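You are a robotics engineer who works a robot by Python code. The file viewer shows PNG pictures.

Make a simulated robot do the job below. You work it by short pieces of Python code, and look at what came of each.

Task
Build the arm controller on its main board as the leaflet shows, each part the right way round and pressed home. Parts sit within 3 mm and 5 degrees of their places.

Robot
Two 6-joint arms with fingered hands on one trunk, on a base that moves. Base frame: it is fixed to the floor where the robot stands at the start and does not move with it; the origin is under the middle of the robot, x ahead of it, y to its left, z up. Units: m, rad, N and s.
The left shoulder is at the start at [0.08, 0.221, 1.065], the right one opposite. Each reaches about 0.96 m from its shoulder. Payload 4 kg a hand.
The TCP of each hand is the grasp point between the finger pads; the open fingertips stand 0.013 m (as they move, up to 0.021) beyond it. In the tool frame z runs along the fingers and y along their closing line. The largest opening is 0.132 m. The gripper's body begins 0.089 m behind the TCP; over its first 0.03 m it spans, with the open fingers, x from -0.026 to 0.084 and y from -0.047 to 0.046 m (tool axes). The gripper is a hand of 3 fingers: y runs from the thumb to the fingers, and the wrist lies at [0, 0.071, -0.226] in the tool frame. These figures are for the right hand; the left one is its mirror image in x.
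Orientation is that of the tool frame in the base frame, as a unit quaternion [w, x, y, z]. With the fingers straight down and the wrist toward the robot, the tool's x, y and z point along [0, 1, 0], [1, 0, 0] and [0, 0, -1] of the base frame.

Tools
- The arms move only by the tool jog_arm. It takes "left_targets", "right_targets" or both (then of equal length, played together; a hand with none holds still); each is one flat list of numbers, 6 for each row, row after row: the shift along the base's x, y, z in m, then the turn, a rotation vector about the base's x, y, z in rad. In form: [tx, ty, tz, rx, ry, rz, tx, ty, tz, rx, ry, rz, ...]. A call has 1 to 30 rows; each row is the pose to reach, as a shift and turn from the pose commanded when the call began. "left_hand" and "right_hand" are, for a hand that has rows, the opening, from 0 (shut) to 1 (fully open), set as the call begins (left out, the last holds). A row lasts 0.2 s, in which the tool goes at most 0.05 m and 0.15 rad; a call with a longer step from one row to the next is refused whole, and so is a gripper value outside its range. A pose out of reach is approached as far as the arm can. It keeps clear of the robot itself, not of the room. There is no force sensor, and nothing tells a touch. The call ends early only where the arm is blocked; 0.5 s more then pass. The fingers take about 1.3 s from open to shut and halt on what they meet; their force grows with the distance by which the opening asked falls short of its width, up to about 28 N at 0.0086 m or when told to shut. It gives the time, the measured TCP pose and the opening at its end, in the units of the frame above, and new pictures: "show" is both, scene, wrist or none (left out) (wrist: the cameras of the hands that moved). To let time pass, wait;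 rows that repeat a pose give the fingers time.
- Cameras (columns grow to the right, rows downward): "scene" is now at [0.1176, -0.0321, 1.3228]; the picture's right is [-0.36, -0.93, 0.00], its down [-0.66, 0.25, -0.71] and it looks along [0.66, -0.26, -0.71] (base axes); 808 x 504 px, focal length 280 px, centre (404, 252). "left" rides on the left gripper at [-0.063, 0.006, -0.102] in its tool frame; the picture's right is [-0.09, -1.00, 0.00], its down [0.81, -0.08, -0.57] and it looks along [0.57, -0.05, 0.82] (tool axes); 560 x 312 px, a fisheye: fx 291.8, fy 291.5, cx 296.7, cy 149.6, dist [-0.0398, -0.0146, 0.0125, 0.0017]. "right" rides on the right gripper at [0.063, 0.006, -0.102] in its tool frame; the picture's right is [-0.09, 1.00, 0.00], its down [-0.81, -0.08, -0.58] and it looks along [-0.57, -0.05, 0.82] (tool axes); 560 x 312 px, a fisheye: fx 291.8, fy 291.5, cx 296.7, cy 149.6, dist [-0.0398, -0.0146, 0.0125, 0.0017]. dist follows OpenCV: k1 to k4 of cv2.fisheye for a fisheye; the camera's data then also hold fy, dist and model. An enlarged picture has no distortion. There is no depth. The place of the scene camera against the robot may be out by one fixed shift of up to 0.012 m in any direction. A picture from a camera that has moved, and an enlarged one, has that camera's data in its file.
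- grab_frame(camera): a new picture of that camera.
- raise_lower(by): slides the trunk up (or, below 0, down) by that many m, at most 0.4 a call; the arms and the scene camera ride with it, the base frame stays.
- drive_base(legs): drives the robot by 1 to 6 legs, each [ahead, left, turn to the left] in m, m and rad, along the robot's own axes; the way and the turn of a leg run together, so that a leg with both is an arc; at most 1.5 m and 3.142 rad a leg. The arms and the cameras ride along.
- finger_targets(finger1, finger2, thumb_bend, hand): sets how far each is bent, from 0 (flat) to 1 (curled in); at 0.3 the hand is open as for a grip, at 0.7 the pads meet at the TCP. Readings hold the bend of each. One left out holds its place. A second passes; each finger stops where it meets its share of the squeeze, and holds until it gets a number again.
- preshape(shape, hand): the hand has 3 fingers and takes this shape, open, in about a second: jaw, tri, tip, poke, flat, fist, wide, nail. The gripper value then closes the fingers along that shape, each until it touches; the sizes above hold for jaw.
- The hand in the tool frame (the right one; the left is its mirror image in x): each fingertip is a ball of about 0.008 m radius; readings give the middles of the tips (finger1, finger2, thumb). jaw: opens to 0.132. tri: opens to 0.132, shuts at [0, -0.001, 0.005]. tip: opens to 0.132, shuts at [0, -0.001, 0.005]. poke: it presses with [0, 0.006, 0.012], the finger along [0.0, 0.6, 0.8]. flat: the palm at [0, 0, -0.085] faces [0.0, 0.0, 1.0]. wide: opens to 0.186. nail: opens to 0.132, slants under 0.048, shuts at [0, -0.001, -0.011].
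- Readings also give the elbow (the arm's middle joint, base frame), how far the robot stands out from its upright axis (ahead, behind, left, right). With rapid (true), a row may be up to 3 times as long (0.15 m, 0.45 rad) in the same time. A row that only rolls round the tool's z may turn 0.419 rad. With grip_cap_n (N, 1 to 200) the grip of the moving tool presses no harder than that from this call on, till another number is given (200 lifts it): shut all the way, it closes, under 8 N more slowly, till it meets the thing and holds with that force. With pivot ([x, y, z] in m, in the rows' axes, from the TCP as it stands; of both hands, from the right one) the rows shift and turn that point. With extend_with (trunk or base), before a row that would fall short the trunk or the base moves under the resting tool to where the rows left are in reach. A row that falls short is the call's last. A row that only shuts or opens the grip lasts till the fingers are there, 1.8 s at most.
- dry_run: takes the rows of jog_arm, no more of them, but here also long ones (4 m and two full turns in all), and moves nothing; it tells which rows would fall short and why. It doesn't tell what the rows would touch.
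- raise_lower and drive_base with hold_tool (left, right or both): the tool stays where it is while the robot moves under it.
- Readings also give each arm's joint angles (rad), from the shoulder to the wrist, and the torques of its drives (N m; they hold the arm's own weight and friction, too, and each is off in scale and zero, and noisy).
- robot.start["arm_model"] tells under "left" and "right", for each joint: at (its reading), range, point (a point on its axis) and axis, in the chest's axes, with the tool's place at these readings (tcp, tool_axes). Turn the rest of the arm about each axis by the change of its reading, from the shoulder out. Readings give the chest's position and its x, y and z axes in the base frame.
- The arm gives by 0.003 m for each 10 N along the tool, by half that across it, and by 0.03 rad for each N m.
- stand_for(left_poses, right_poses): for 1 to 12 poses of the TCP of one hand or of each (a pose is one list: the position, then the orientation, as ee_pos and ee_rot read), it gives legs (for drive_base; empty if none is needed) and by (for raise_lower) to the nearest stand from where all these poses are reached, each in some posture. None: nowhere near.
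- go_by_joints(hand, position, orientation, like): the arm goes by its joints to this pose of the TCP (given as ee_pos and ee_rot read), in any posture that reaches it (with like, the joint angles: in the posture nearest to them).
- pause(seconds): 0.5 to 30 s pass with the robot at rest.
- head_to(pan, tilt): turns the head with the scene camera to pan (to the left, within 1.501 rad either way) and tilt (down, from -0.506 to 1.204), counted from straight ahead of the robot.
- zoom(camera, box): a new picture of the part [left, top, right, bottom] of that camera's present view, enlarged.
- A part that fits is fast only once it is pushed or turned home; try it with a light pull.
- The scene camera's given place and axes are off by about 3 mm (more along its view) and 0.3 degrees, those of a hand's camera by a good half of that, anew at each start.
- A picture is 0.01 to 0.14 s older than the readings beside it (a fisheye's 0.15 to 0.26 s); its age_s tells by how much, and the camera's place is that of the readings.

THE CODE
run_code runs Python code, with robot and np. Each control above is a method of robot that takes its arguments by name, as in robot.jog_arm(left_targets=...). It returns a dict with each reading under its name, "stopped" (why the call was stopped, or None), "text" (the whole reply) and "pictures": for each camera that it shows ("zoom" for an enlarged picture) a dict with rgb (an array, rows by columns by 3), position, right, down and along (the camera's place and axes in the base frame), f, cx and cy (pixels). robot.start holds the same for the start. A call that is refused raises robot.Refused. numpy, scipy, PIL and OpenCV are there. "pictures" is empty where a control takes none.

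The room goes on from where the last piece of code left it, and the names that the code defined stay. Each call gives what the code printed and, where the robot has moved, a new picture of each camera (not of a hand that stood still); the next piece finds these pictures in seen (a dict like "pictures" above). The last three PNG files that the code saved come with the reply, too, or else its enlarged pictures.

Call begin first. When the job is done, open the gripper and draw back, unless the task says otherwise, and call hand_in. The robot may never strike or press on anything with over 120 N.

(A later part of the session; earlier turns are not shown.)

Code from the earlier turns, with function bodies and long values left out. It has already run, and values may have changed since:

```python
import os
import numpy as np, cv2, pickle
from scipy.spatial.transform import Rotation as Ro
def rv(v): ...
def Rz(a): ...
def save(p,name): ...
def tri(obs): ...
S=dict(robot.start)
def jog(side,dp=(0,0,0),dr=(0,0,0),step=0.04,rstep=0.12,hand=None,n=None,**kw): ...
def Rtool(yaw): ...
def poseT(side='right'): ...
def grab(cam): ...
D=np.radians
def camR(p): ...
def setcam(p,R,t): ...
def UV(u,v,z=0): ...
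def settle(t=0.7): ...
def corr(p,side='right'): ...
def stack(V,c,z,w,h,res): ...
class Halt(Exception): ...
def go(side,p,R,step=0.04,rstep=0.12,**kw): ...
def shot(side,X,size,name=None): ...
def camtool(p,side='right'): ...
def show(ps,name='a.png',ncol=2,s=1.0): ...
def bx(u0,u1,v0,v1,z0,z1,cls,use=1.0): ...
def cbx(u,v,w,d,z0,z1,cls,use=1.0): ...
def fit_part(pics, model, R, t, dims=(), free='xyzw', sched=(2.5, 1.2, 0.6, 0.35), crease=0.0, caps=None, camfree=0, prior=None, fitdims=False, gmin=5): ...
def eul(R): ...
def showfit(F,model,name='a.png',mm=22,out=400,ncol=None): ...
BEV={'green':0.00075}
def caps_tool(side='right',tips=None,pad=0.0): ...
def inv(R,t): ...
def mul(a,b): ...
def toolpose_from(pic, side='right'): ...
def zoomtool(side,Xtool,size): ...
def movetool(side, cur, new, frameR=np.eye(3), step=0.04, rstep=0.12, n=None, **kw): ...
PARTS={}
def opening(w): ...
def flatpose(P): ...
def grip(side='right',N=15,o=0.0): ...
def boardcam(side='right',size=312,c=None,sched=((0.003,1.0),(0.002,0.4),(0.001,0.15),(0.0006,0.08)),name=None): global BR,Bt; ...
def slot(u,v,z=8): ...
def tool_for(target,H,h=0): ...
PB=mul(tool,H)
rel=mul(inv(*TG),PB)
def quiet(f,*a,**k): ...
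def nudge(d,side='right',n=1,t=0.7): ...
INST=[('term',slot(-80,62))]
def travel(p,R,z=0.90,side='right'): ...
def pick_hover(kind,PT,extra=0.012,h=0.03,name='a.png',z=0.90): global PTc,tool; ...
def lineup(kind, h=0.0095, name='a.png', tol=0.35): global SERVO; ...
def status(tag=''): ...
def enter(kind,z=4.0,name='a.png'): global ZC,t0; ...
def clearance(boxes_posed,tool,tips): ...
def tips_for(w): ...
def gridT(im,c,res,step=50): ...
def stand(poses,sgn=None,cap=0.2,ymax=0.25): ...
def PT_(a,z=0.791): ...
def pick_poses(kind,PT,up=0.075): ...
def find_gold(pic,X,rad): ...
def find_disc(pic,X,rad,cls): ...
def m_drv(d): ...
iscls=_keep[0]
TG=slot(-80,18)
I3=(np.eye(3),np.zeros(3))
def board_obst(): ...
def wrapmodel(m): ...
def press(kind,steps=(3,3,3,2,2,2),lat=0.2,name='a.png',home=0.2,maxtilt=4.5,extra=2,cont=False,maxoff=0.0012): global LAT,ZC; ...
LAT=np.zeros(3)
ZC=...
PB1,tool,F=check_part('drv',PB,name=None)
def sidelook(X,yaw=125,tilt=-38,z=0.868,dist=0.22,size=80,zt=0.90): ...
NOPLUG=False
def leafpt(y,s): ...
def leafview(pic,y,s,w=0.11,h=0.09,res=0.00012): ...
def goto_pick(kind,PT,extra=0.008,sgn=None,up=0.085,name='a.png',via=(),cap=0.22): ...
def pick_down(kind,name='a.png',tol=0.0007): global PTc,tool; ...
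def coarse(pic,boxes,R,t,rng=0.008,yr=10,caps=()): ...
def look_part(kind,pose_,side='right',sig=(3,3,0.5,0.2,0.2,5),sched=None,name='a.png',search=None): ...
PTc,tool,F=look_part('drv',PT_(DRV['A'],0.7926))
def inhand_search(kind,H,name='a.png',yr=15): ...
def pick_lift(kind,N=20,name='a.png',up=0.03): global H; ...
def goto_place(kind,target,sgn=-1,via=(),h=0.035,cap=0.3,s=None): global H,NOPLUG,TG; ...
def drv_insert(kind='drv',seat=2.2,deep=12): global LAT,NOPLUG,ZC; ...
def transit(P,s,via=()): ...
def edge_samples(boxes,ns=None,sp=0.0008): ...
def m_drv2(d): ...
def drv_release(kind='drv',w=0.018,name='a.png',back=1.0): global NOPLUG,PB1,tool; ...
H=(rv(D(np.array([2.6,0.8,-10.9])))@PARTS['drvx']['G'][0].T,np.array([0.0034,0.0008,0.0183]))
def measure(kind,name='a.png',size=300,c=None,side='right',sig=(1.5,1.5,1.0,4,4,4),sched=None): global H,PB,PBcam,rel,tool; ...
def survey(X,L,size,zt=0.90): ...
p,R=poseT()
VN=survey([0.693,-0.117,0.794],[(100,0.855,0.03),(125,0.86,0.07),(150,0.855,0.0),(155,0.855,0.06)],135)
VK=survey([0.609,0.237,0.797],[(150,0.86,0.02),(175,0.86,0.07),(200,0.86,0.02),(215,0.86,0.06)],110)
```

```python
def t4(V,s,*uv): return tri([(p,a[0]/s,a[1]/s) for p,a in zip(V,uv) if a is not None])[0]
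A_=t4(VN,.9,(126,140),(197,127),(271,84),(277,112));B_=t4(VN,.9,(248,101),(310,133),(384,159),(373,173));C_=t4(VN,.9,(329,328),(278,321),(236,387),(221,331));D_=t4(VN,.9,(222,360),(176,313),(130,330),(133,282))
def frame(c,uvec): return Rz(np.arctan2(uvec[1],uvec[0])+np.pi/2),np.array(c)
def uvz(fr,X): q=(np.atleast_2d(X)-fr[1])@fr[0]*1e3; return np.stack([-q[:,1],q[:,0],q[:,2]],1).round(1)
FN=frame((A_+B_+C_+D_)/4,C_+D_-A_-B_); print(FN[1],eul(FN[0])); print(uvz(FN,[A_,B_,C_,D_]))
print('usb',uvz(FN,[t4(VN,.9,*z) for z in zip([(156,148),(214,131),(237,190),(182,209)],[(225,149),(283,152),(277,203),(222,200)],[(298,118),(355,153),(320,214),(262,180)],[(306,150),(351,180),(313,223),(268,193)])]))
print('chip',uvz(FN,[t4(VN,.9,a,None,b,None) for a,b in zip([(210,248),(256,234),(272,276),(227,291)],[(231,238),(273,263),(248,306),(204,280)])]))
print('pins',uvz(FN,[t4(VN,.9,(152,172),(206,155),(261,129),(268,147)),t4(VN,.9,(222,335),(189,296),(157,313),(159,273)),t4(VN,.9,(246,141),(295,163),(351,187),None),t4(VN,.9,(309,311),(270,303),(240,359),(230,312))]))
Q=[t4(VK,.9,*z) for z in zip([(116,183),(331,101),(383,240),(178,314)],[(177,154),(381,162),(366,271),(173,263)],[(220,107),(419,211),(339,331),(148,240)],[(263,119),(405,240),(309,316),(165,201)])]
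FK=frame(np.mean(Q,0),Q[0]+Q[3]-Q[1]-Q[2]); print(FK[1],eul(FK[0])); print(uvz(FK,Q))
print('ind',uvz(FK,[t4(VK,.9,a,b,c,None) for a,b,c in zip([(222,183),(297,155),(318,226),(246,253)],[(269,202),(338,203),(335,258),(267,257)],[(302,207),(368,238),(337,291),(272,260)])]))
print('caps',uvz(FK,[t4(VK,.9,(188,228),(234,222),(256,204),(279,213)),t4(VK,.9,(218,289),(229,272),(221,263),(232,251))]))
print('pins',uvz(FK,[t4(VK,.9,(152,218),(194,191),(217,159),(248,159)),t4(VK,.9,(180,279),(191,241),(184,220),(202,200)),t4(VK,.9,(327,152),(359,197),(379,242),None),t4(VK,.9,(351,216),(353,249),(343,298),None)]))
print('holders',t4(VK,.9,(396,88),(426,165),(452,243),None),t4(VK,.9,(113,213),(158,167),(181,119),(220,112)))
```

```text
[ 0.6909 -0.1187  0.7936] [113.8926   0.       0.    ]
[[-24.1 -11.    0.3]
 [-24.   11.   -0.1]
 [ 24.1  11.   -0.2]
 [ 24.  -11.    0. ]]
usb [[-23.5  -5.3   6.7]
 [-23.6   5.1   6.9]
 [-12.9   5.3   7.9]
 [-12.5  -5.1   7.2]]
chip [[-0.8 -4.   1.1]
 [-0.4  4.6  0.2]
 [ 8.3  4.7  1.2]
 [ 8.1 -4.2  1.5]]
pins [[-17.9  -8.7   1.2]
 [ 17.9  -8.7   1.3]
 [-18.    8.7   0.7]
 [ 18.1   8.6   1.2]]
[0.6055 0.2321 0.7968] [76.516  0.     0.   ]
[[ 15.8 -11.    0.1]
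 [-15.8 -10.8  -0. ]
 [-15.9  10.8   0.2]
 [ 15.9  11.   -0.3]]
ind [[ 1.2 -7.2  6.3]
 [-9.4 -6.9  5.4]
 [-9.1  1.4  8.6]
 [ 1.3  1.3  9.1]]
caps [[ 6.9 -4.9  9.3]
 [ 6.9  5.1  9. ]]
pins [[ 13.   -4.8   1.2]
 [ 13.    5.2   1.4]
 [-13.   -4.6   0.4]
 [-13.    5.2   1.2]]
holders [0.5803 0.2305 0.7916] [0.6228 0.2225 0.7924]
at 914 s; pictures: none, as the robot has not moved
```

```python
_iscls3=iscls
def iscls(c,cls):
    r,g,b=c[...,0],c[...,1],c[...,2]
    if cls=='pcb': return (b>r*1.35+4)&(b>g*1.2)
    if cls=='red': return (r>g*1.9+4)&(r>b*1.7)&(g<b*1.35+6)
    if cls=='grey': return (c.min(-1)>0.6*c.max(-1))&(c.max(-1)<140)
    return _iscls3(c,cls)
BEV.update(pcb=0.00015,red=0.00015,grey=0.001,usb=0.0006)
def m_nano(d): return [cbx(0,0,d[0],d[1],0,1.6,'pcb'),bx(d[2],d[3],-d[4]/2,d[4]/2,1.6,d[5],'usb',0.4),cbx(d[6],0,d[7],d[7],1.6,d[8],'black',1),cbx(0,8.5,d[9],3,-8.3,0,'black',0.7),cbx(0,-8.5,d[9],3,-8.3,0,'black',0.7)]
m_nano.discs=[(UV(-17.9+2.557*k,v,2.3),0.0006) for v in(8.62,-8.62) for k in range(15)]
Fn=fit_part(VN,m_nano,FN[0],FN[1]-[0,0,0.0016],dims=[48.1,22.1,-24,-12.5,11,9,4,9,2.8,38],fitdims=True,camfree=0.5,sched=(1.2,0.8,0.5,0.35,0.3))
print(Fn['t'],eul(Fn['R']),Fn['dims'].round(2),Fn['sd'].round(2),Fn['stat'],Fn['sh']); showfit(Fn,m_nano,'a.png',mm=30,out=400)
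def m_buck(d): return [cbx(0,0,d[0],d[1],0,1.6,'red'),bx(d[2],d[3],d[4],d[5],1.6,d[6],'grey',0.7),cbx(13,0,3,d[7],-d[8],0,'black',0.7),cbx(-13,0,3,d[7],-d[8],0,'black',0.7),cbx(7,5,7,7,1.6,11,'silver',0),cbx(7,-5,7,7,1.6,11,'silver',0)]
m_buck.discs=[(UV(u,-4.9+2.53*k,2.3),0.0006) for u in(13.05,-13.05) for k in range(5)]
Fk=fit_part(VK,m_buck,FK[0],FK[1]-[0,0,0.0025],dims=[32.1,22.1,-10,2,-7.5,3,9,12.7,8.3],fitdims=True,camfree=0.5,sched=(1.5,1.2,0.8,0.5,0.35,0.3))
print(Fk['t'],eul(Fk['R']),Fk['dims'].round(2),Fk['sd'].round(2),Fk['stat'],Fk['sh']); showfit(Fk,m_buck,'b.png',mm=24,out=400)
```

```text
[ 0.6908 -0.1188  0.7928] [113.8027   0.       0.    ] [ 48.    22.06 -24.16 -12.48  11.07   8.86   3.98   9.07   3.    38.4 ] [0.25 0.25 0.27 0.03 0.07 0.03 0.05 0.11 0.08 0.24 0.06 0.08 0.15 0.36] [(314, 197, 0.027), (272, 256, 0.053), (314, 246, 0.029), (322, 284, 0.024)] [[ 0.7878  0.0105 -0.3711]
 [ 0.0754  0.3747  0.3695]
 [ 0.2766  0.1288 -0.1371]
 [-1.1398 -0.514   0.1387]]
[0.6055 0.233  0.7942] [76.4549  0.      0.    ] [32.05 22.42 -9.45  1.32 -8.56  1.87  9.99 13.15  8.21] [0.25 0.28 0.33 0.07 0.06 0.06 0.07 0.08 0.06 0.1  0.18 0.48 0.24] [(181, 117, 0.084), (191, 128, 0.053), (181, 130, 0.038), (188, 114, 0.045)] [[ 0.0816  0.7018  0.0107]
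 [-0.5026 -0.4551 -0.1687]
 [-0.1595  0.3392  0.1975]
 [ 0.5805 -0.586  -0.0395]]
at 914 s; pictures: a.png, b.png
```

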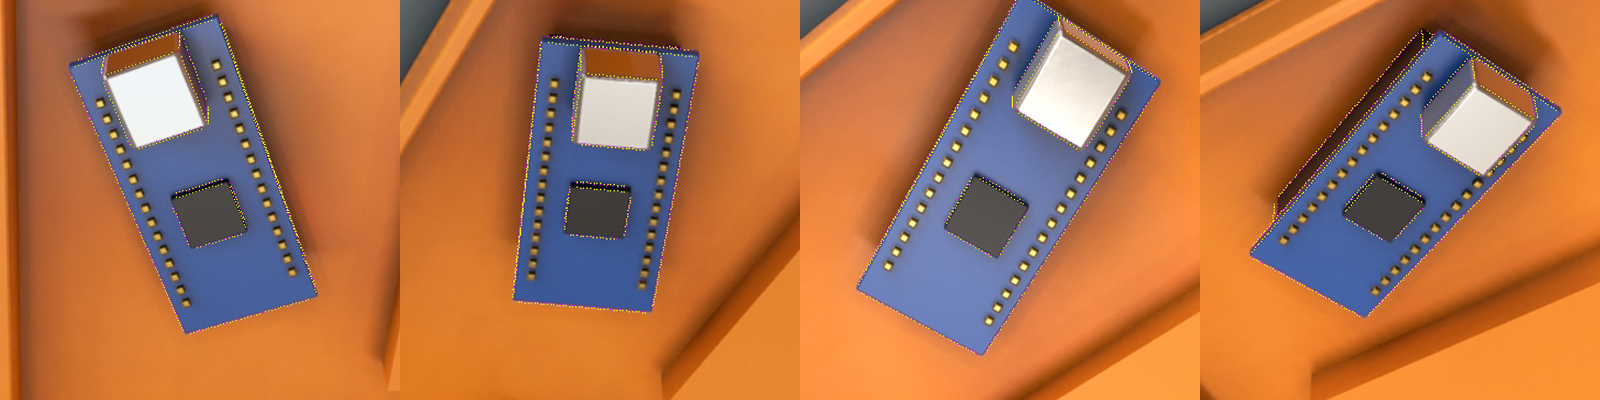

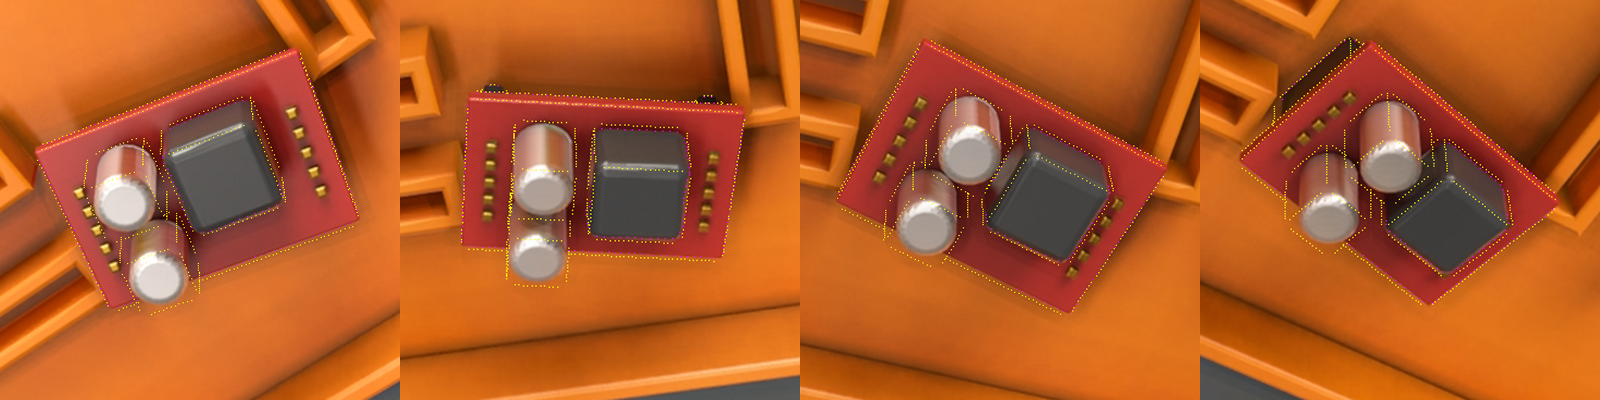

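```python
m_nano.discs=[(UV(-17.73+2.54*k,v,2.3),0.0006) for v in(8.55,-8.55) for k in range(15)]
m_buck.discs=[(UV(u,-4.73+2.54*k,2.3),0.0006) for u in(13.03,-13.03) for k in range(5)]
Fk=fit_part(VK,m_buck,Fk['R'],Fk['t'],dims=[32,22,-9.5,1.4,-8.4,2,9.6,12.3,8.3],fitdims=[2,3,4,5,6,8],free='xyzabw',camfree=0.5,sched=(1.0,0.8,0.5,0.35,0.3))
print(Fk['t'],eul(Fk['R']),Fk['dims'].round(2),Fk['sd'].round(2),Fk['stat'])
Fn=fit_part(VN,m_nano,Fn['R'],Fn['t'],dims=[48,22,-24,-12.5,11,8.9,4,9,3,38.3],fitdims=[2,3,4,5,6,7,8],free='xyzabw',camfree=0.5,sched=(0.6,0.5,0.35,0.3)); print(Fn['t'],eul(Fn['R']),Fn['dims'].round(2),Fn['stat'])
ims=[gridT(np.nan_to_num(np.nanmedian(stack(Fk['pics'],[0.605,0.228],zz,0.075,0.075,0.00014),0)).astype(np.uint8),[0.605,0.228],0.00014,10) for zz in(0.790,0.7915,0.793)]
save(np.hstack(ims),'a.png')
```

```text
[0.6055 0.2326 0.7946] [76.338   0.3092 -0.3038] [32.   22.   -9.38  1.31 -8.37  2.03  9.99 12.3   8.1 ] [0.25 0.27 0.3  0.22 0.19 0.1  0.08 0.08 0.06 0.1  0.17 0.23] [(179, 139, 0.038), (187, 157, 0.037), (184, 153, 0.03), (185, 136, 0.032)]
[ 0.6902 -0.1192  0.794 ] [113.8271  -0.0618   0.3736] [ 48.    22.   -23.98 -12.4   11.     8.79   4.41   8.95   2.47  38.3 ] [(313, 200, 0.047), (270, 255, 0.059), (312, 248, 0.039), (320, 262, 0.063)]
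at 914 s; pictures: a.png
```

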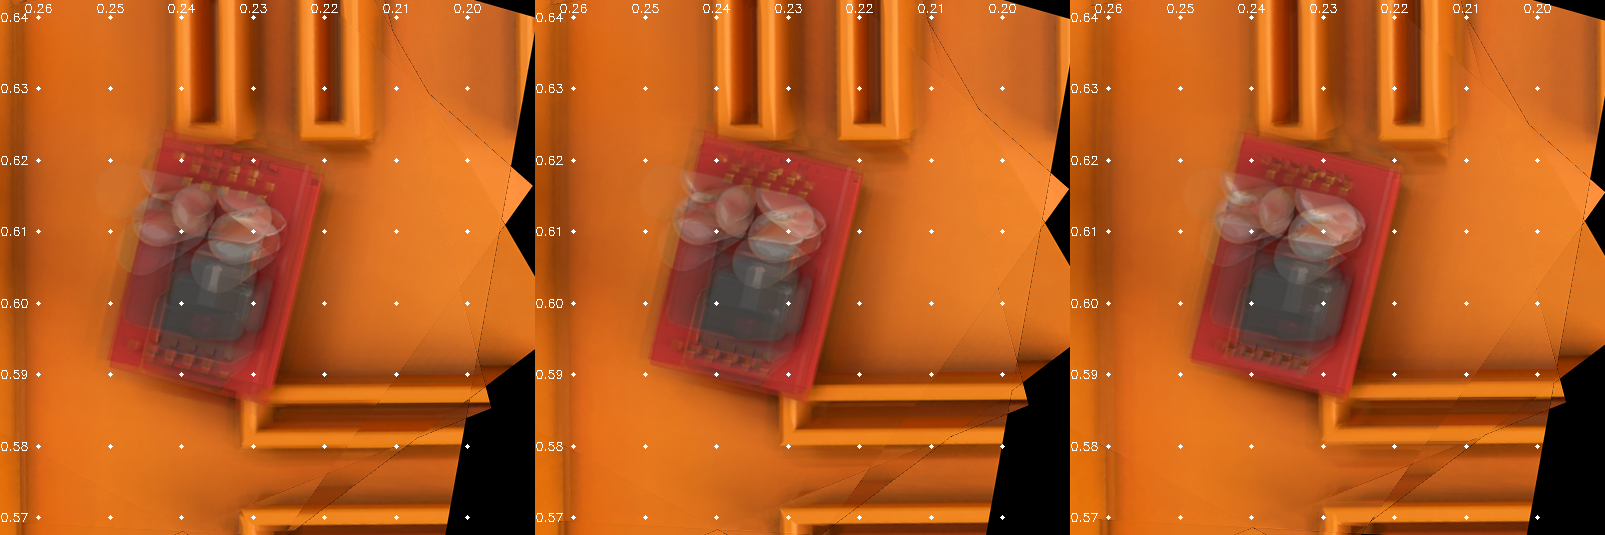

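```python
PARTS['nano']=dict(model=wrapmodel(m_nano),dims=[48,22,-24,-12.45,11,8.8,4.2,9,2.8,38.3],mid=0.002,size=170,width=0.048,G=(Rtool(np.pi/2),np.array([0,0.0004,0.0022+0.0047])),mm=36,pre=0.016)
PARTS['buck']=dict(model=wrapmodel(m_buck),dims=[32,22,-9.4,1.35,-8.4,2.0,9.9,12.3,8.3],mid=0.003,size=130,width=0.022,G=(Rtool(np.pi),np.array([0,-0.0055,0.0035+0.0047])),mm=28,pre=0.018)
def wb(x0,x1,y0,y1,z1,z0=0.78): return (np.array([x0,y0,z0]),np.array([x1,y1,z1]),'x',0)
TRAY=[('floor',I3,[wb(0.47,0.83,-0.15,0.28,0.785)]),('wallR',I3,[wb(0.47,0.83,-0.1515,-0.149,0.7955)]),('wallL',I3,[wb(0.47,0.83,0.2685,0.271,0.7955)]),('bridge',I3,[wb(0.494,0.73,-0.084,-0.037,0.792)]),('fan',I3,[wb(0.75,0.80,-0.10,-0.055,0.803)]),('h1',I3,[wb(0.580,0.5885,0.185,0.2305,0.7915)]),('h2',I3,[wb(0.6228,0.65,0.2145,0.24,0.7915)])]
NT=(Rz(D(113.83)),np.array([0.6904,-0.119,0.7935])); KT=(Rz(D(76.4)),np.array([0.6055,0.2326,0.7938]))
print([clearance([o],mul(NT,PARTS['nano']['G']),tips_for(0.056)) for o in TRAY[:5]])
print([clearance([o],mul(KT,PARTS['buck']['G']),tips_for(0.029)) for o in TRAY[5:]+TRAY[2:3]])
for k,T_,w in [('nano',slot(-72,-28,10.2),0.046),('nano',slot(-72,-28,10.2),0.052),('buck',slot(-10,-28,10.2),0.02),('buck',slot(-10,-28,10.2),0.026)]:
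    print(k,w,clearance(board_obst()[3:],mul(T_,PARTS[k]['G']),tips_for(w)),clearance(board_obst()[:2],mul(T_,PARTS[k]['G']),tips_for(w)))
F=goto_pick('nano',NT,extra=0.008,sgn=-1,up=0.095)
```

```text
[(np.float64(2.1), 'floor', 0), (np.float64(-4.1), 'wallR', 0), (np.float64(355.7), 'wallL', 8), (np.float64(12.3), 'bridge', 6), (np.float64(9.7), 'fan', 7)]
[(np.float64(-0.6), 'h1', 3), (np.float64(2.8), 'h2', 0), (np.float64(4.2), 'wallL', 6)]
nano 0.046 (np.float64(15.2), 'drv-80', 3) (np.float64(20.4), 'postL', 4)
nano 0.052 (np.float64(16.9), 'drv-80', 3) (np.float64(20.9), 'postL', 4)
buck 0.02 (np.float64(-0.0), 'drv0', 7) (np.float64(88.6), 'postL', 8)
buck 0.026 (np.float64(-1.6), 'drv0', 7) (np.float64(88.7), 'postL', 8)
stand [ 0.2468  0.2    -0.28    1.4   ]
path arm 0 0.012
part T [ 0.6913 -0.1196  0.7935] [113.9  -0.2   0. ] [(306, 269, 0.071)] | tool-grasp mm [ 0.83 -0.44 29.17] deg [ 0.   0.2 -0. ]
at 924 s; pictures: scene, right, left, a.png
```

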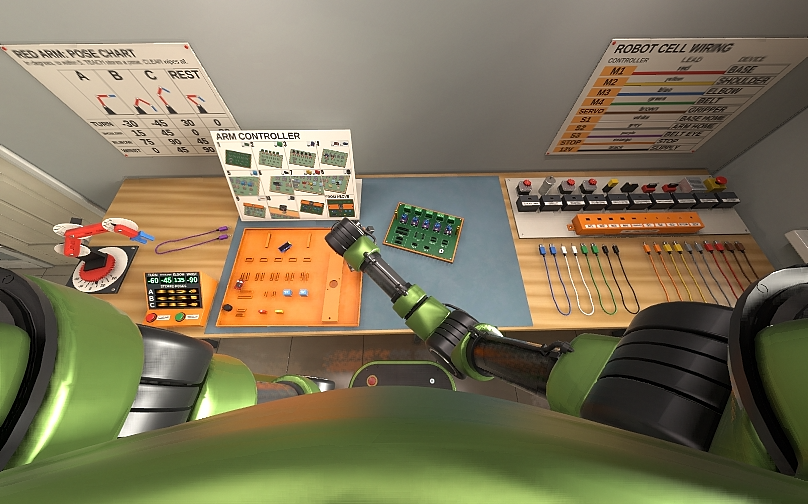

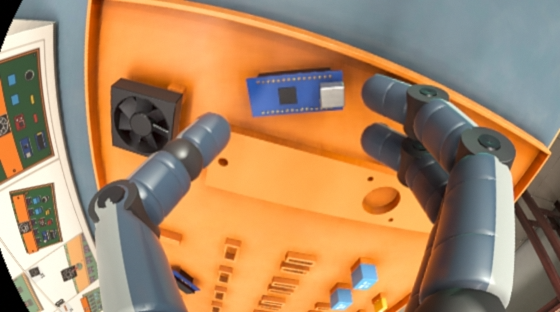

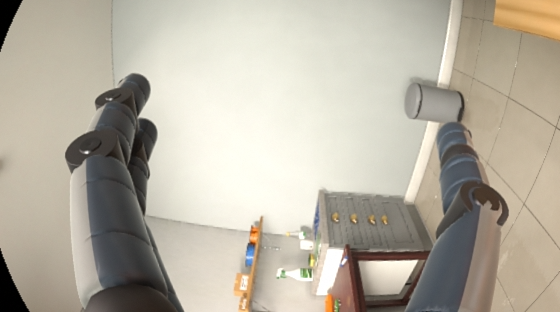

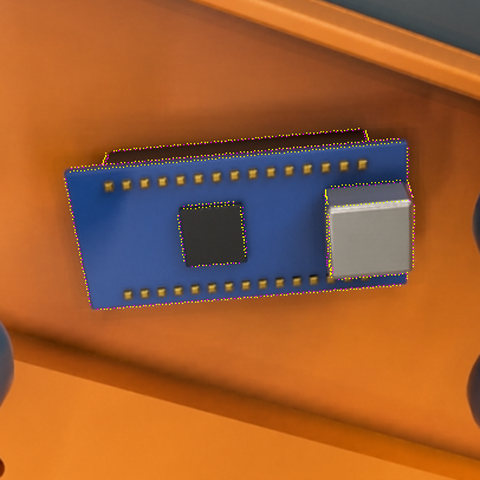

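```python
NT=flatpose(PTc)
PARTS['nanof']=dict(PARTS['nano'],width=0.022,G=(Rtool(0),np.array([0,-0.006,0.0025+0.0047])),pre=0.018)
NT2=(Rz(D(90)),np.array([0.683,-0.1160,0.7935]))
for T_ in(NT,NT2): print([clearance([o],mul(T_,PARTS['nanof']['G']),tips_for(0.028)) for o in TRAY[:5] if o[0]!='wallL'])
print([clearance([o],mul(NT2,PARTS['nano']['G']),tips_for(0.056)) for o in TRAY[:5] if o[0]!='wallL'])
ps=pick_poses('nanof',NT,0.09)+pick_poses('nanof',NT2,0.09)[::-1]; s=stand(ps,-1,cap=0.2); print(s)
```

```text
[(np.float64(2.4), 'floor', 0), (np.float64(0.8), 'wallR', 6), (np.float64(0.4), 'bridge', 3), (np.float64(42.8), 'fan', 3)]
[(np.float64(2.4), 'floor', 0), (np.float64(-0.1), 'wallR', 6), (np.float64(1.6), 'bridge', 0), (np.float64(40.5), 'fan', 4)]
[(np.float64(2.1), 'floor', 0), (np.float64(12.7), 'wallR', 0), (np.float64(12.0), 'bridge', 3), (np.float64(17.5), 'fan', 7)]
[ 0.2007  0.14   -0.      1.49  ]
at 924 s; pictures: none, as the robot has not moved
```

```python
PARTS['nanof']['G']=(Rtool(0),np.array([0,-0.006,0.0030+0.0047]))
jog('right',[0,0,0.055],n=3,hand=opening(0.027))
transit(pick_poses('nanof',NT,0.095)[-1],s[1:]); pick_hover('nanof',NT,extra=0.005,z=0.87,name=None)
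pick_down('nanof','b.png',tol=0.0006)
H=mul(inv(*tool),flatpose(PTc)); grip(N=8); jog('right',[0,0,0.006],step=0.003); settle(); H,F=inhand_search('nanof',H,yr=5)
```

```text
path arm 0 0.004
part T [ 0.6897 -0.1205  0.795 ] [113.8   0.    0.2] [(264, 236, 0.058)] | tool-grasp mm [-0.3  -2.09 30.27] deg [0.3 0.  0.1]
part T [ 0.691  -0.1203  0.7949] [113.9  -0.    0.3] [(264, 228, 0.055)] | tool-grasp mm [ 0.12 -0.05 18.31] deg [ 0.3 -0.2 -0.6]
part T [ 0.6898 -0.1197  0.793 ] [113.8   0.    0.4] [(264, 243, 0.062)] | tool-grasp mm [-0.51 -0.45 -0.55] deg [-0.1  0.3 -0.5]
part T [ 0.6899 -0.1192  0.7941] [113.8   0.    0.2] [(264, 245, 0.058)] | tool-grasp mm [0.12 0.86 0.31] deg [-0.1  0.4 -0.2]
grip w 0.0183 [[0.0119, 0.0157, 0.0051], [-0.0116, 0.0173, 0.0046], [0.0005, -0.0183, 0.0044]]
in hand mm [ 5.14 -0.42  7.29] rot [-2.3  1.4 -2.6] [(229, 204, 0.047)] [[0.0119, 0.0157, 0.0051], [-0.0116, 0.0173, 0.0046], [-0.0005, -0.0161, 0.0045]]
at 943 s; pictures: scene, right, left, b.png, a.png
```

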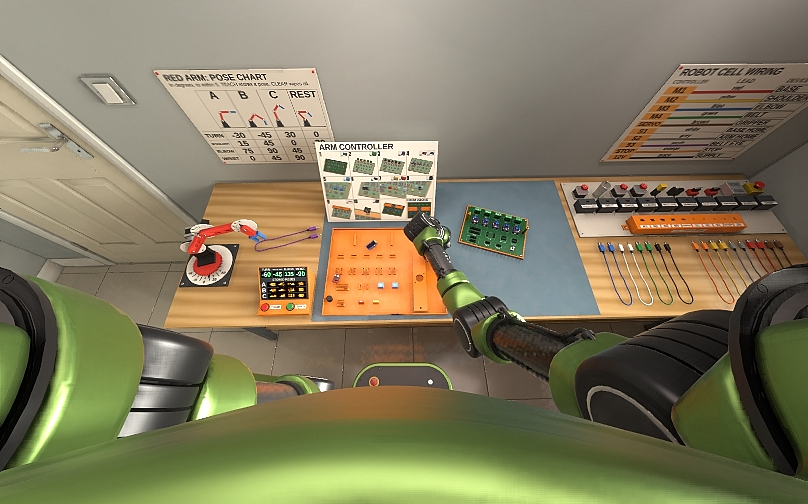

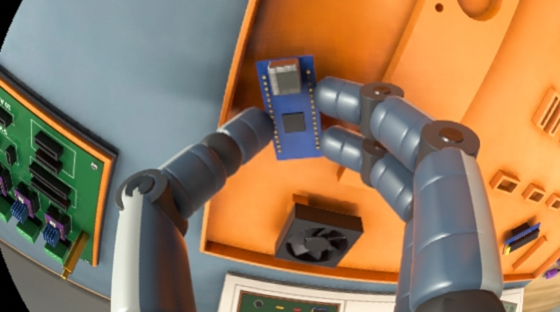

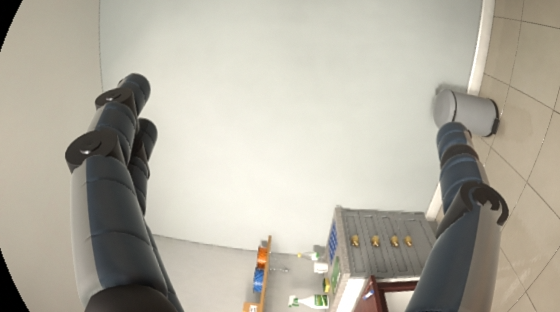

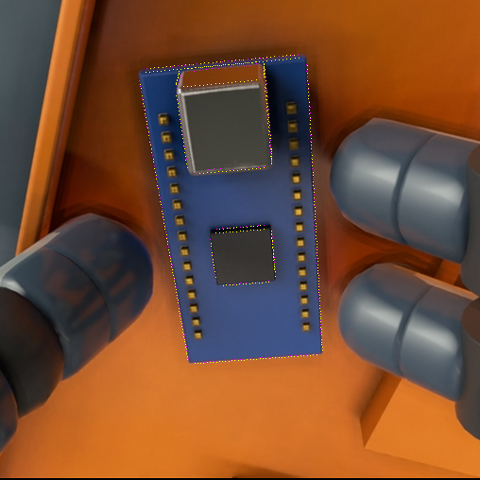

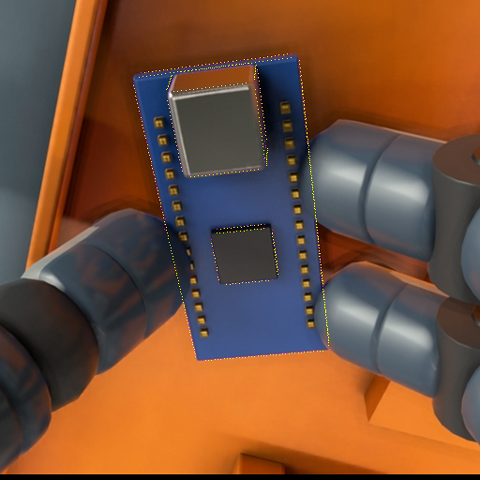

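```python
def tool_now():
    g=corr(grab('right')); return toolpose_from(g)
tool=tool_now(); movetool('right',tool,tool_for(NT2,H,0.006),step=0.01,rstep=0.06); settle()
tool=tool_now(); movetool('right',tool,tool_for(NT2,H,-0.0007),step=0.002); settle()
jog('right',hand=opening(0.026)); settle(0.5); jog('right',[0,0,0.02],n=4); jog('right',[0,0,0.06],n=2); settle()
F=goto_pick('nano',NT2,extra=0.008,sgn=-1,up=0.095)
```

```text
stand [ 0.2729  0.14   -0.04    1.49  ]
path arm 0 0.004
part T [ 0.6846 -0.1164  0.7933] [90.  -0.2  0. ] [(306, 259, 0.073)] | tool-grasp mm [ 1.97  0.99 31.43] deg [ 0.1 -0.1  0.2]
at 962 s; pictures: scene, right, left, a.png
```

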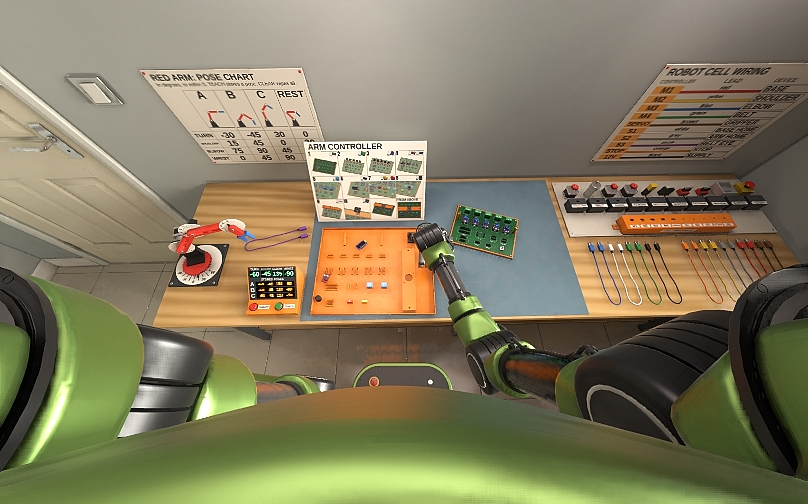

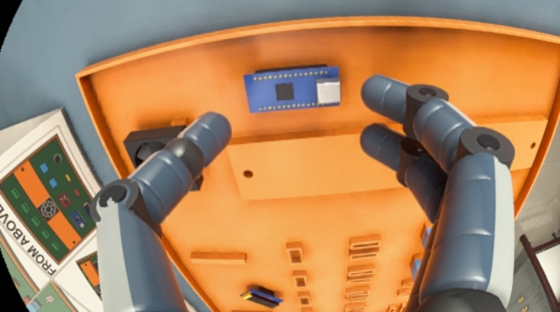

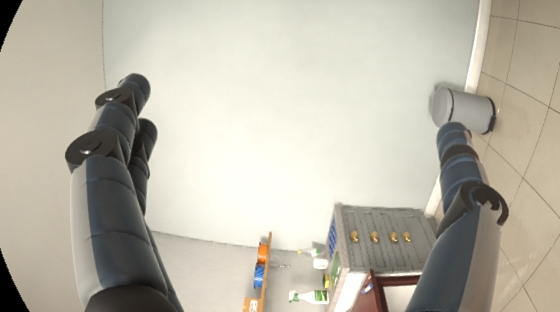

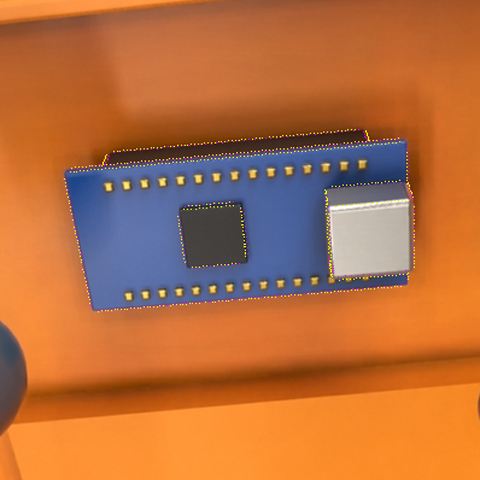

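```python
pick_down('nano',None); F=pick_lift('nano',N=14,name='c.png')
goto_place('nano',slot(-72,-28),sgn=-1,cap=0.2,h=0.04); measure('nano')
```

```text
part T [ 0.6846 -0.1162  0.794 ] [90.  -0.2 -0. ] [(305, 271, 0.051)] | tool-grasp mm [-0.33 -0.56 16.57] deg [ 0.  -0.   0.2]
part T [ 0.6844 -0.1156  0.7939] [90.  -0.1  0.1] [(306, 264, 0.057)] | tool-grasp mm [ 0.11  0.16 -0.34] deg [ 0.   0.4 -0.3]
in hand mm [-0.28 -0.07  6.21] rot [ 0.3 -1.9  0.7] [(299, 253, 0.067)] [[0.0111, 0.0292, 0.0052], [-0.012, 0.0287, 0.005], [0.0004, -0.0302, 0.0036]]
stand [0.2  0.08 1.43] 0.23
path arm 0 0.005
clearance [(np.float64(15.3), 'board', 3), (np.float64(5.3), 'board', 3), (np.float64(0.3), 'board', 3)]
board: n 663 inl 628 res 0.016 shift mm [-0.2  0.8  1.2] rot [-0.02  0.07 -0.05]
in hand [-0.41 -0.25  5.92] [-0.1 -1.1  0.9] sd [0.08 0.02 0.14 0.25 0.21 0.12] [(296, 248, 0.082)] >> seat [ 1.41  0.4  39.49] ypr [-0.25  0.11 -0.15]
at 983 s; pictures: scene, right, left, c.png, a.png
```

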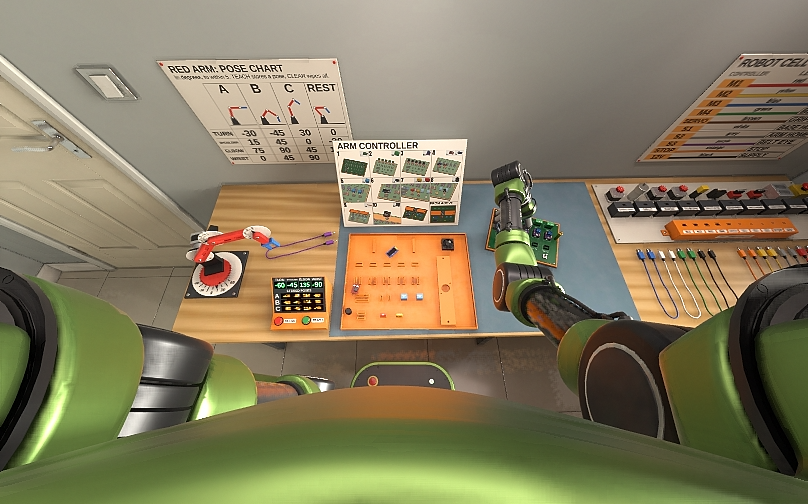

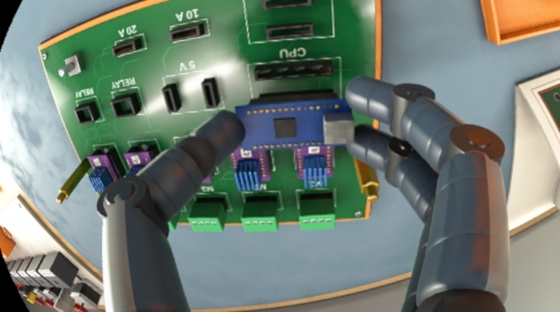

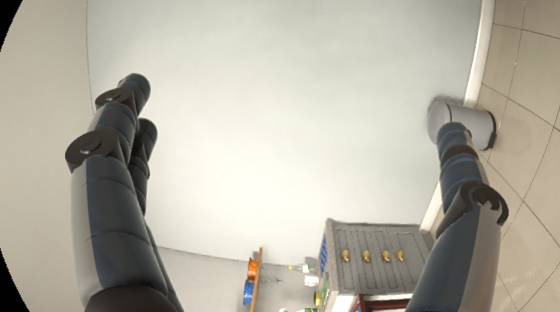

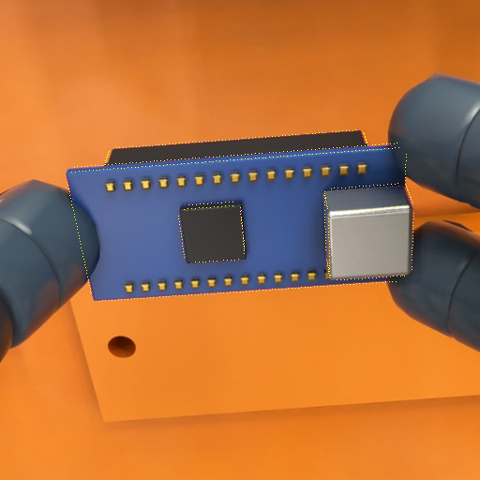

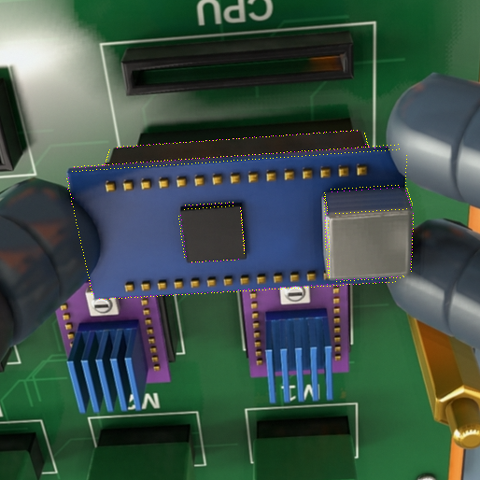

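```python
quiet(lineup,'nano',h=0.0105,name='a.png'); print('aim',SERVO.round(2),'ypr',eul(rel[0]).round(1)); os.replace('a.png','b.png')
enter('nano',z=5.5)
```

```text
aim [ 0.08  0.14 10.58] ypr [ 0.2  0.1 -0.2]
enter seat [ 0.18 -0.29  5.52] ypr [ 0.  -0.  -0.1] tool [-28.2  72.1  19.6] H [-0.5 -0.3  6.1] F [-1.2 -0.6  1.1]
at 989 s; pictures: scene, right, b.png, a.png
```

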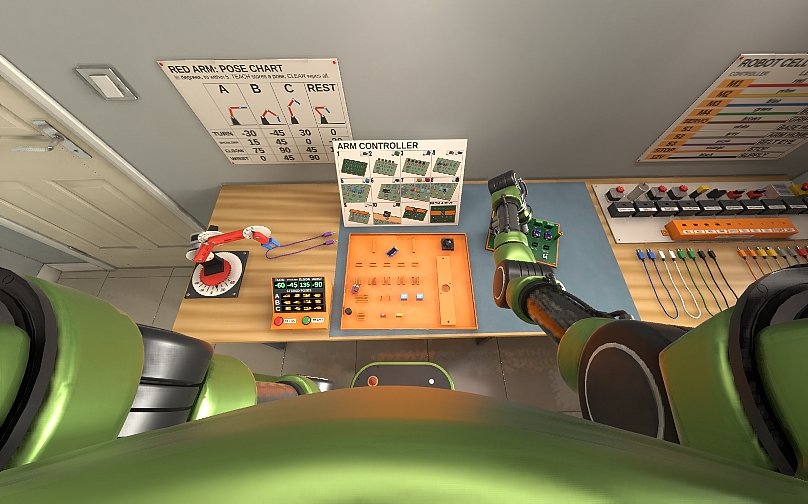

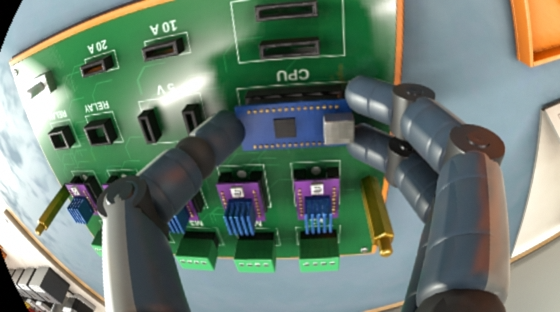

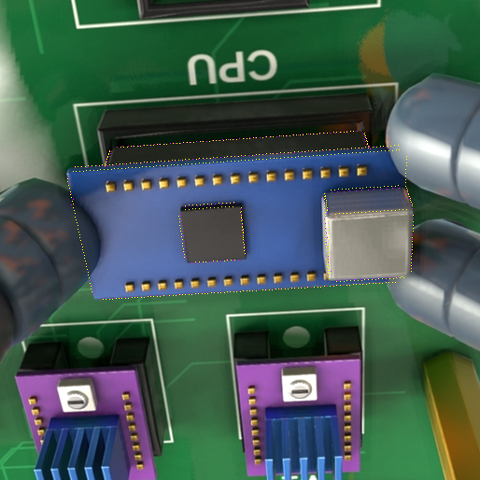

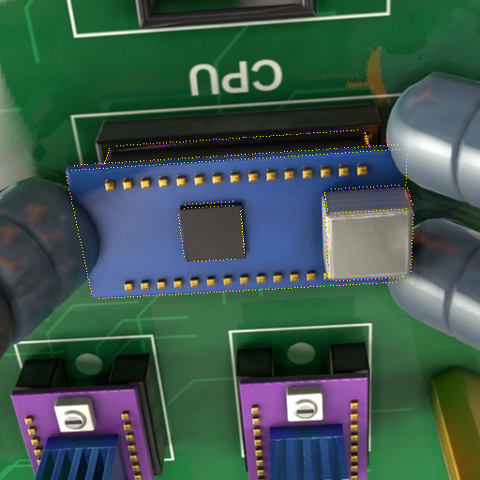

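```python
NOPLUG=True; press('nano',steps=(3,3,3,3,3),lat=0.15,home=-9,name=None); print(S['right_fingertips'])
z=rel[1][2]*1e3; nudge(-LAT+[0,0,z-ZC+3.0],n=4); quiet(measure,'nano'); status('pull')
```

```text
cmd 2.5 seat [-0.02 -0.07  3.01] ypr [ 0.3 -0.3  0.1] tool [-28.4  72.2  16.7] H [-0.5 -0.3  5.7] F [-0.8 -0.3  3.2]
cmd -0.5 seat [ 0.02 -0.    3.08] ypr [ 0.2 -0.3 -0.1] tool [-28.3  72.4  16. ] H [-0.4 -0.3  4.9] F [-2.4 -0.1  7.7]
cmd -3.5 seat [ 0.02 -0.    3.06] ypr [ 0.2 -0.4 -0.1] tool [-28.1  73.   15.2] H [-0.2 -0.9  4.2] F [-4.4 -2.1 11. ]
cmd -6.5 seat [-0.   -0.01  3.11] ypr [ 0.2 -0.3  0. ] tool [-28.   73.5  14.4] H [-0.1 -1.5  3.3] F [-6.1 -2.8 15.6]
cmd -9.5 seat [0.03 0.01 3.08] ypr [ 0.2 -0.4  0. ] tool [-28.   73.7  13.8] H [-0.  -1.7  2.7] F [-6.5 -3.8 18.1]
[[0.0112, 0.0285, 0.0037], [-0.0119, 0.0283, 0.0034], [-0.0002, -0.032, 0.0027]]
pull seat [-0.07 -0.01  3.2 ] ypr [ 0.3 -0.2  0.2] tool [-28.5  72.3  17.8] H [-0.6 -0.3  6.6] F [ 0.5 -1.5 -4.5]
at 998 s; pictures: scene, a.png
```

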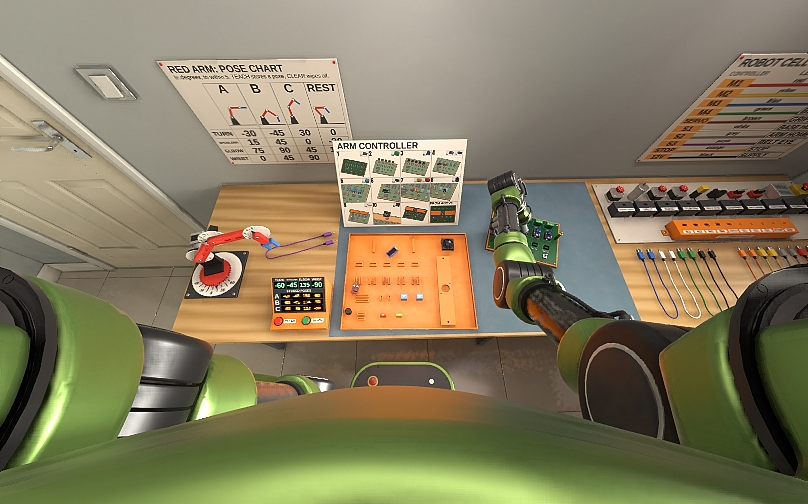

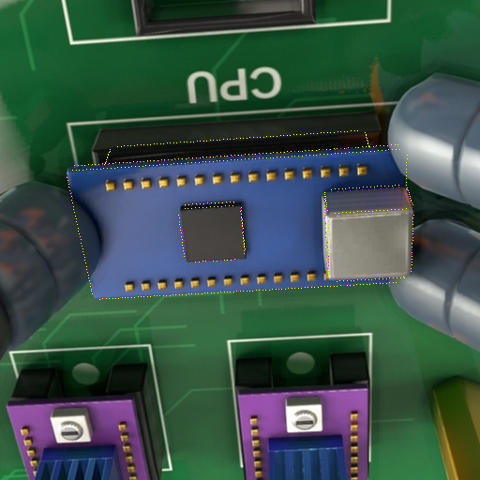

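```python
nudge((0,0,-4.0)); drv_release('nano',w=0.055,name=None,back=0); INST.append(('nano',slot(-72,-28,11.2))); PBn=PB1
jog('right',hand=1.0)
def sidefit(items,X,yaw=125,size=120,**k):
    global NOPLUG
    a=sidelook(X,yaw=yaw,size=size,**k); pb,_=boardcam('right',300,X*[0.5,0.5,0]); pic=setcam(a,camR(pb),pb['position']); NOPLUG=True
    for kind,T_ in items:
        F=fit_part([pic],PARTS[kind]['model'],T_[0],T_[1],dims=PARTS[kind]['dims'],free='xyzabw',sched=(1.5,0.8,0.4),prior=(T_[0],T_[1],np.array([0.03,0.03,3,2,2,0.3])))
        print(kind,'z %.2f'%(F['t'][2]*1e3),eul(F['R']).round(1),F['stat'])
    NOPLUG=False; save(cv2.resize(a['rgb'].astype(np.uint8)[::-1,::-1],None,fx=1.5,fy=1.5,interpolation=cv2.INTER_CUBIC),'a.png')
sidefit([('nano',slot(-72,-28,11)),('drv',slot(-80,18,10.6)),('drv',slot(-40,18,10.6))],UV(-66,-8,12),yaw=118,dist=0.24,size=125)
```

```text
board: n 498 inl 498 res 0.012 shift mm [ 0.3 -0.1 -0.4] rot [ 0.09 -0.01  0.02]
>> seat err [0.06 0.   2.97] ypr [ 0.17 -0.35 -0.12] [(248, 199, 0.113)] sd [0.08 0.02 0.19 0.31 0.3  0.11] | tool [-29.34  72.77  53.09]
board: n 617 inl 613 res 0.014 shift mm [-1.7 -1.1 -0.6] rot [-0.09 -0.03 -0.03]
nano z 10.94 [ 0.  -0.3 -0.1] [(239, 152, 0.063)]
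drv z 10.71 [-0.1  0.9  0.2] [(263, 171, 0.12)]
drv z 10.60 [-0.2  1.4 -0.1] [(263, 168, 0.135)]
at 1012 s; pictures: scene, right, a.png
```

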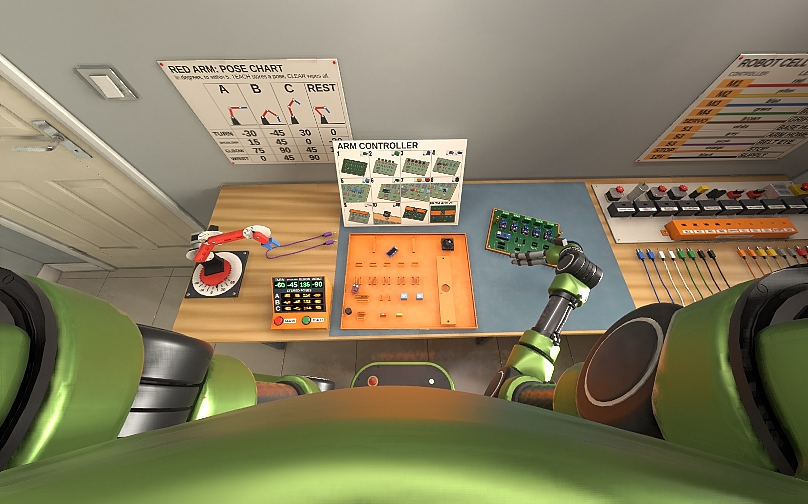

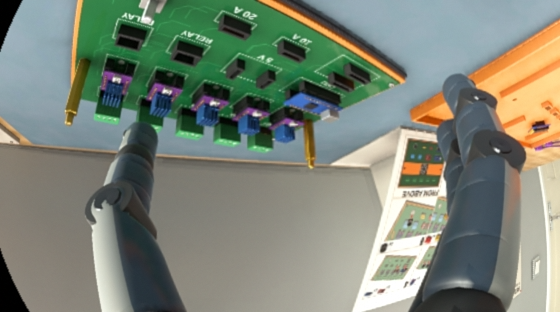

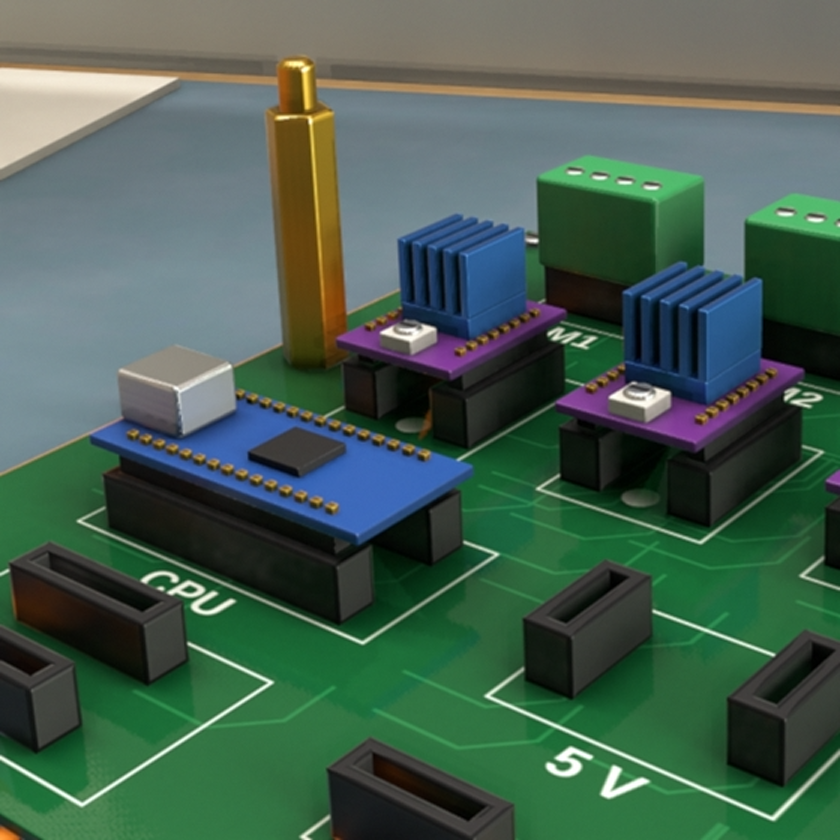

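```python
def Gtilt(yaw,pos,deg): return (Rtool(yaw)@rv([D(deg),0,0]),np.array(pos))
for deg in(0,3,5,7):
    G=Gtilt(np.pi,[0,-0.0055,0],deg); tp=np.array(tips_for(0.019))@G[0].T
    G[1][2]=0.0033-tp[0,2]; G[1][0]=-(tp[0,0]+tp[2,0])/2-0.0003; tp=tp+G[1]
    print(deg,(tp*1e3).round(1)[[0,2]].tolist(),[clearance(board_obst()[3:],mul(slot(-10,-28,10.8),G),tips_for(w))[0] for w in(0.018,0.025)],[clearance([o],mul(KT,G),tips_for(0.028))[0] for o in TRAY[5:]+TRAY[2:3]])
    if deg==5: G5=G
```

```text
0 [[-18.3, -17.5, 3.3], [17.7, -5.5, 4.1]] [np.float64(1.6), np.float64(-0.3)] [np.float64(-0.6), np.float64(3.1), np.float64(5.2)]
3 [[-18.3, -17.5, 3.3], [17.7, -5.5, 6.0]] [np.float64(4.1), np.float64(2.5)] [np.float64(-0.7), np.float64(3.0), np.float64(6.9)]
5 [[-18.2, -17.5, 3.3], [17.6, -5.5, 7.2]] [np.float64(5.8), np.float64(4.2)] [np.float64(-0.8), np.float64(2.8), np.float64(8.0)]
7 [[-18.1, -17.5, 3.3], [17.5, -5.5, 8.5]] [np.float64(7.5), np.float64(5.1)] [np.float64(-0.9), np.float64(2.7), np.float64(9.0)]
at 1012 s; pictures: none, as the robot has not moved
```

```python
G=Gtilt(np.pi,[0,-0.0057,0],2); tp=np.array(tips_for(0.019))@G[0].T; G[1][2]=0.0033-tp[0,2]; G[1][0]=-(tp[0,0]+tp[2,0])/2-0.0003
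PARTS['buck']['G']=G
p,R=poseT(); go('right',[p[0],p[1],0.91],R); go('right',[0.72,-0.36,0.91],Rtool(D(125)))
F=goto_pick('buck',KT,extra=0.007,sgn=1,up=0.095,name=None)
pick_down('buck',tol=0.0006); print(S['right_fingertips'])
```

```text
stand [0.4584 0.2    0.08   1.43  ]
path arm 0 0.015
part T [0.6051 0.2338 0.7943] [76.5  0.  -0. ] [(197, 144, 0.065)] | tool-grasp mm [ 1.15 -1.14 29.6 ] deg [-0.4 -0.1 -0.1]
part T [0.6045 0.2332 0.7947] [76.3  0.  -0. ] [(198, 128, 0.054)] | tool-grasp mm [-0.28 -0.28 18.22] deg [0.1 0.2 0. ]
part T [0.6049 0.2328 0.7942] [76.5  0.  -0.1] [(199, 128, 0.08)] | tool-grasp mm [0.44 0.1  0.13] deg [0.  0.1 0.2]
[[0.0122, 0.0213, 0.0043], [-0.0124, 0.0222, 0.0052], [-0.0001, -0.0248, 0.0041]]
at 1031 s; pictures: scene, right, a.png
```

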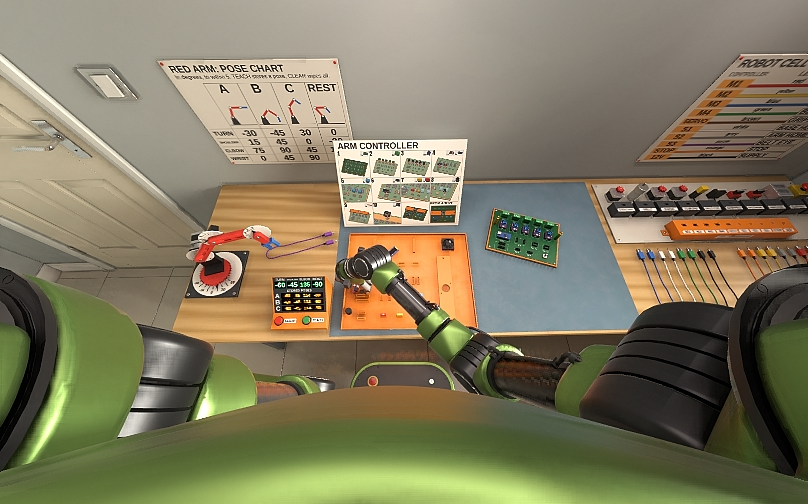

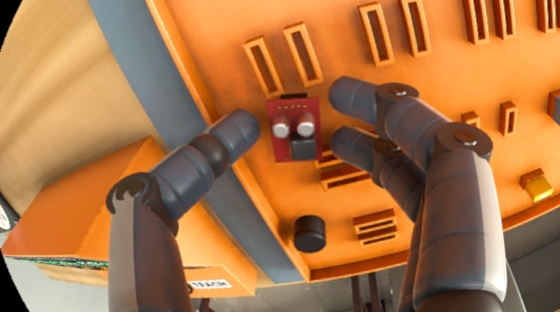

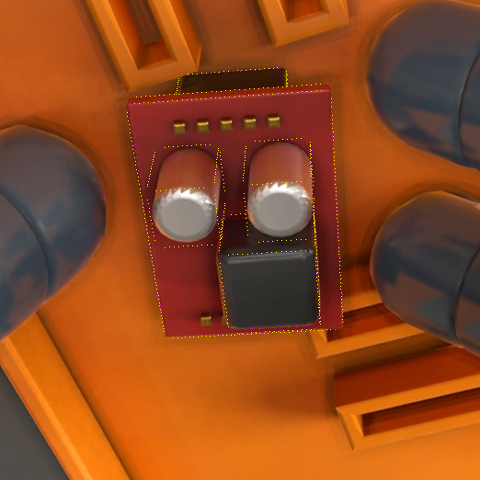

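```python
import inspect
F=pick_lift('buck',N=12); print(H[1]*1e3, S['right_opening'] if 'right_opening' in S else [k for k in S])
```

```text
in hand mm [-5.59 -0.69 10.4 ] rot [-2.   1.1 -0.4] [(138, 92, 0.055)] [[0.0116, 0.0157, 0.0054], [-0.0122, 0.0154, 0.0036], [0.0001, -0.0163, 0.0021]]
[-5.5881 -0.6881 10.4019] ['stopped', 'text', 'clock', 'left_ee_pos', 'left_ee_rot', 'left_grip_width', 'left_shape', 'left_bend', 'left_fingertips', 'left_joint angles', 'left_joint torques', 'left_elbow', 'right_ee_pos', 'right_ee_rot', 'right_grip_width', 'right_shape', 'right_bend', 'right_fingertips', 'right_joint angles', 'right_joint torques', 'right_elbow', 'trunk travel left (down, up)', 'robot x, y, heading', 'stands out', 'chest position', 'chest axes', 'head pan, tilt', 'pictures', 'arm_model', "left joints allow a turn about the tool's z of", "right joints allow a turn about the tool's z of", 'right hand out of reach, approached as far as the arm can']
at 1038 s; pictures: scene, right, a.png
```

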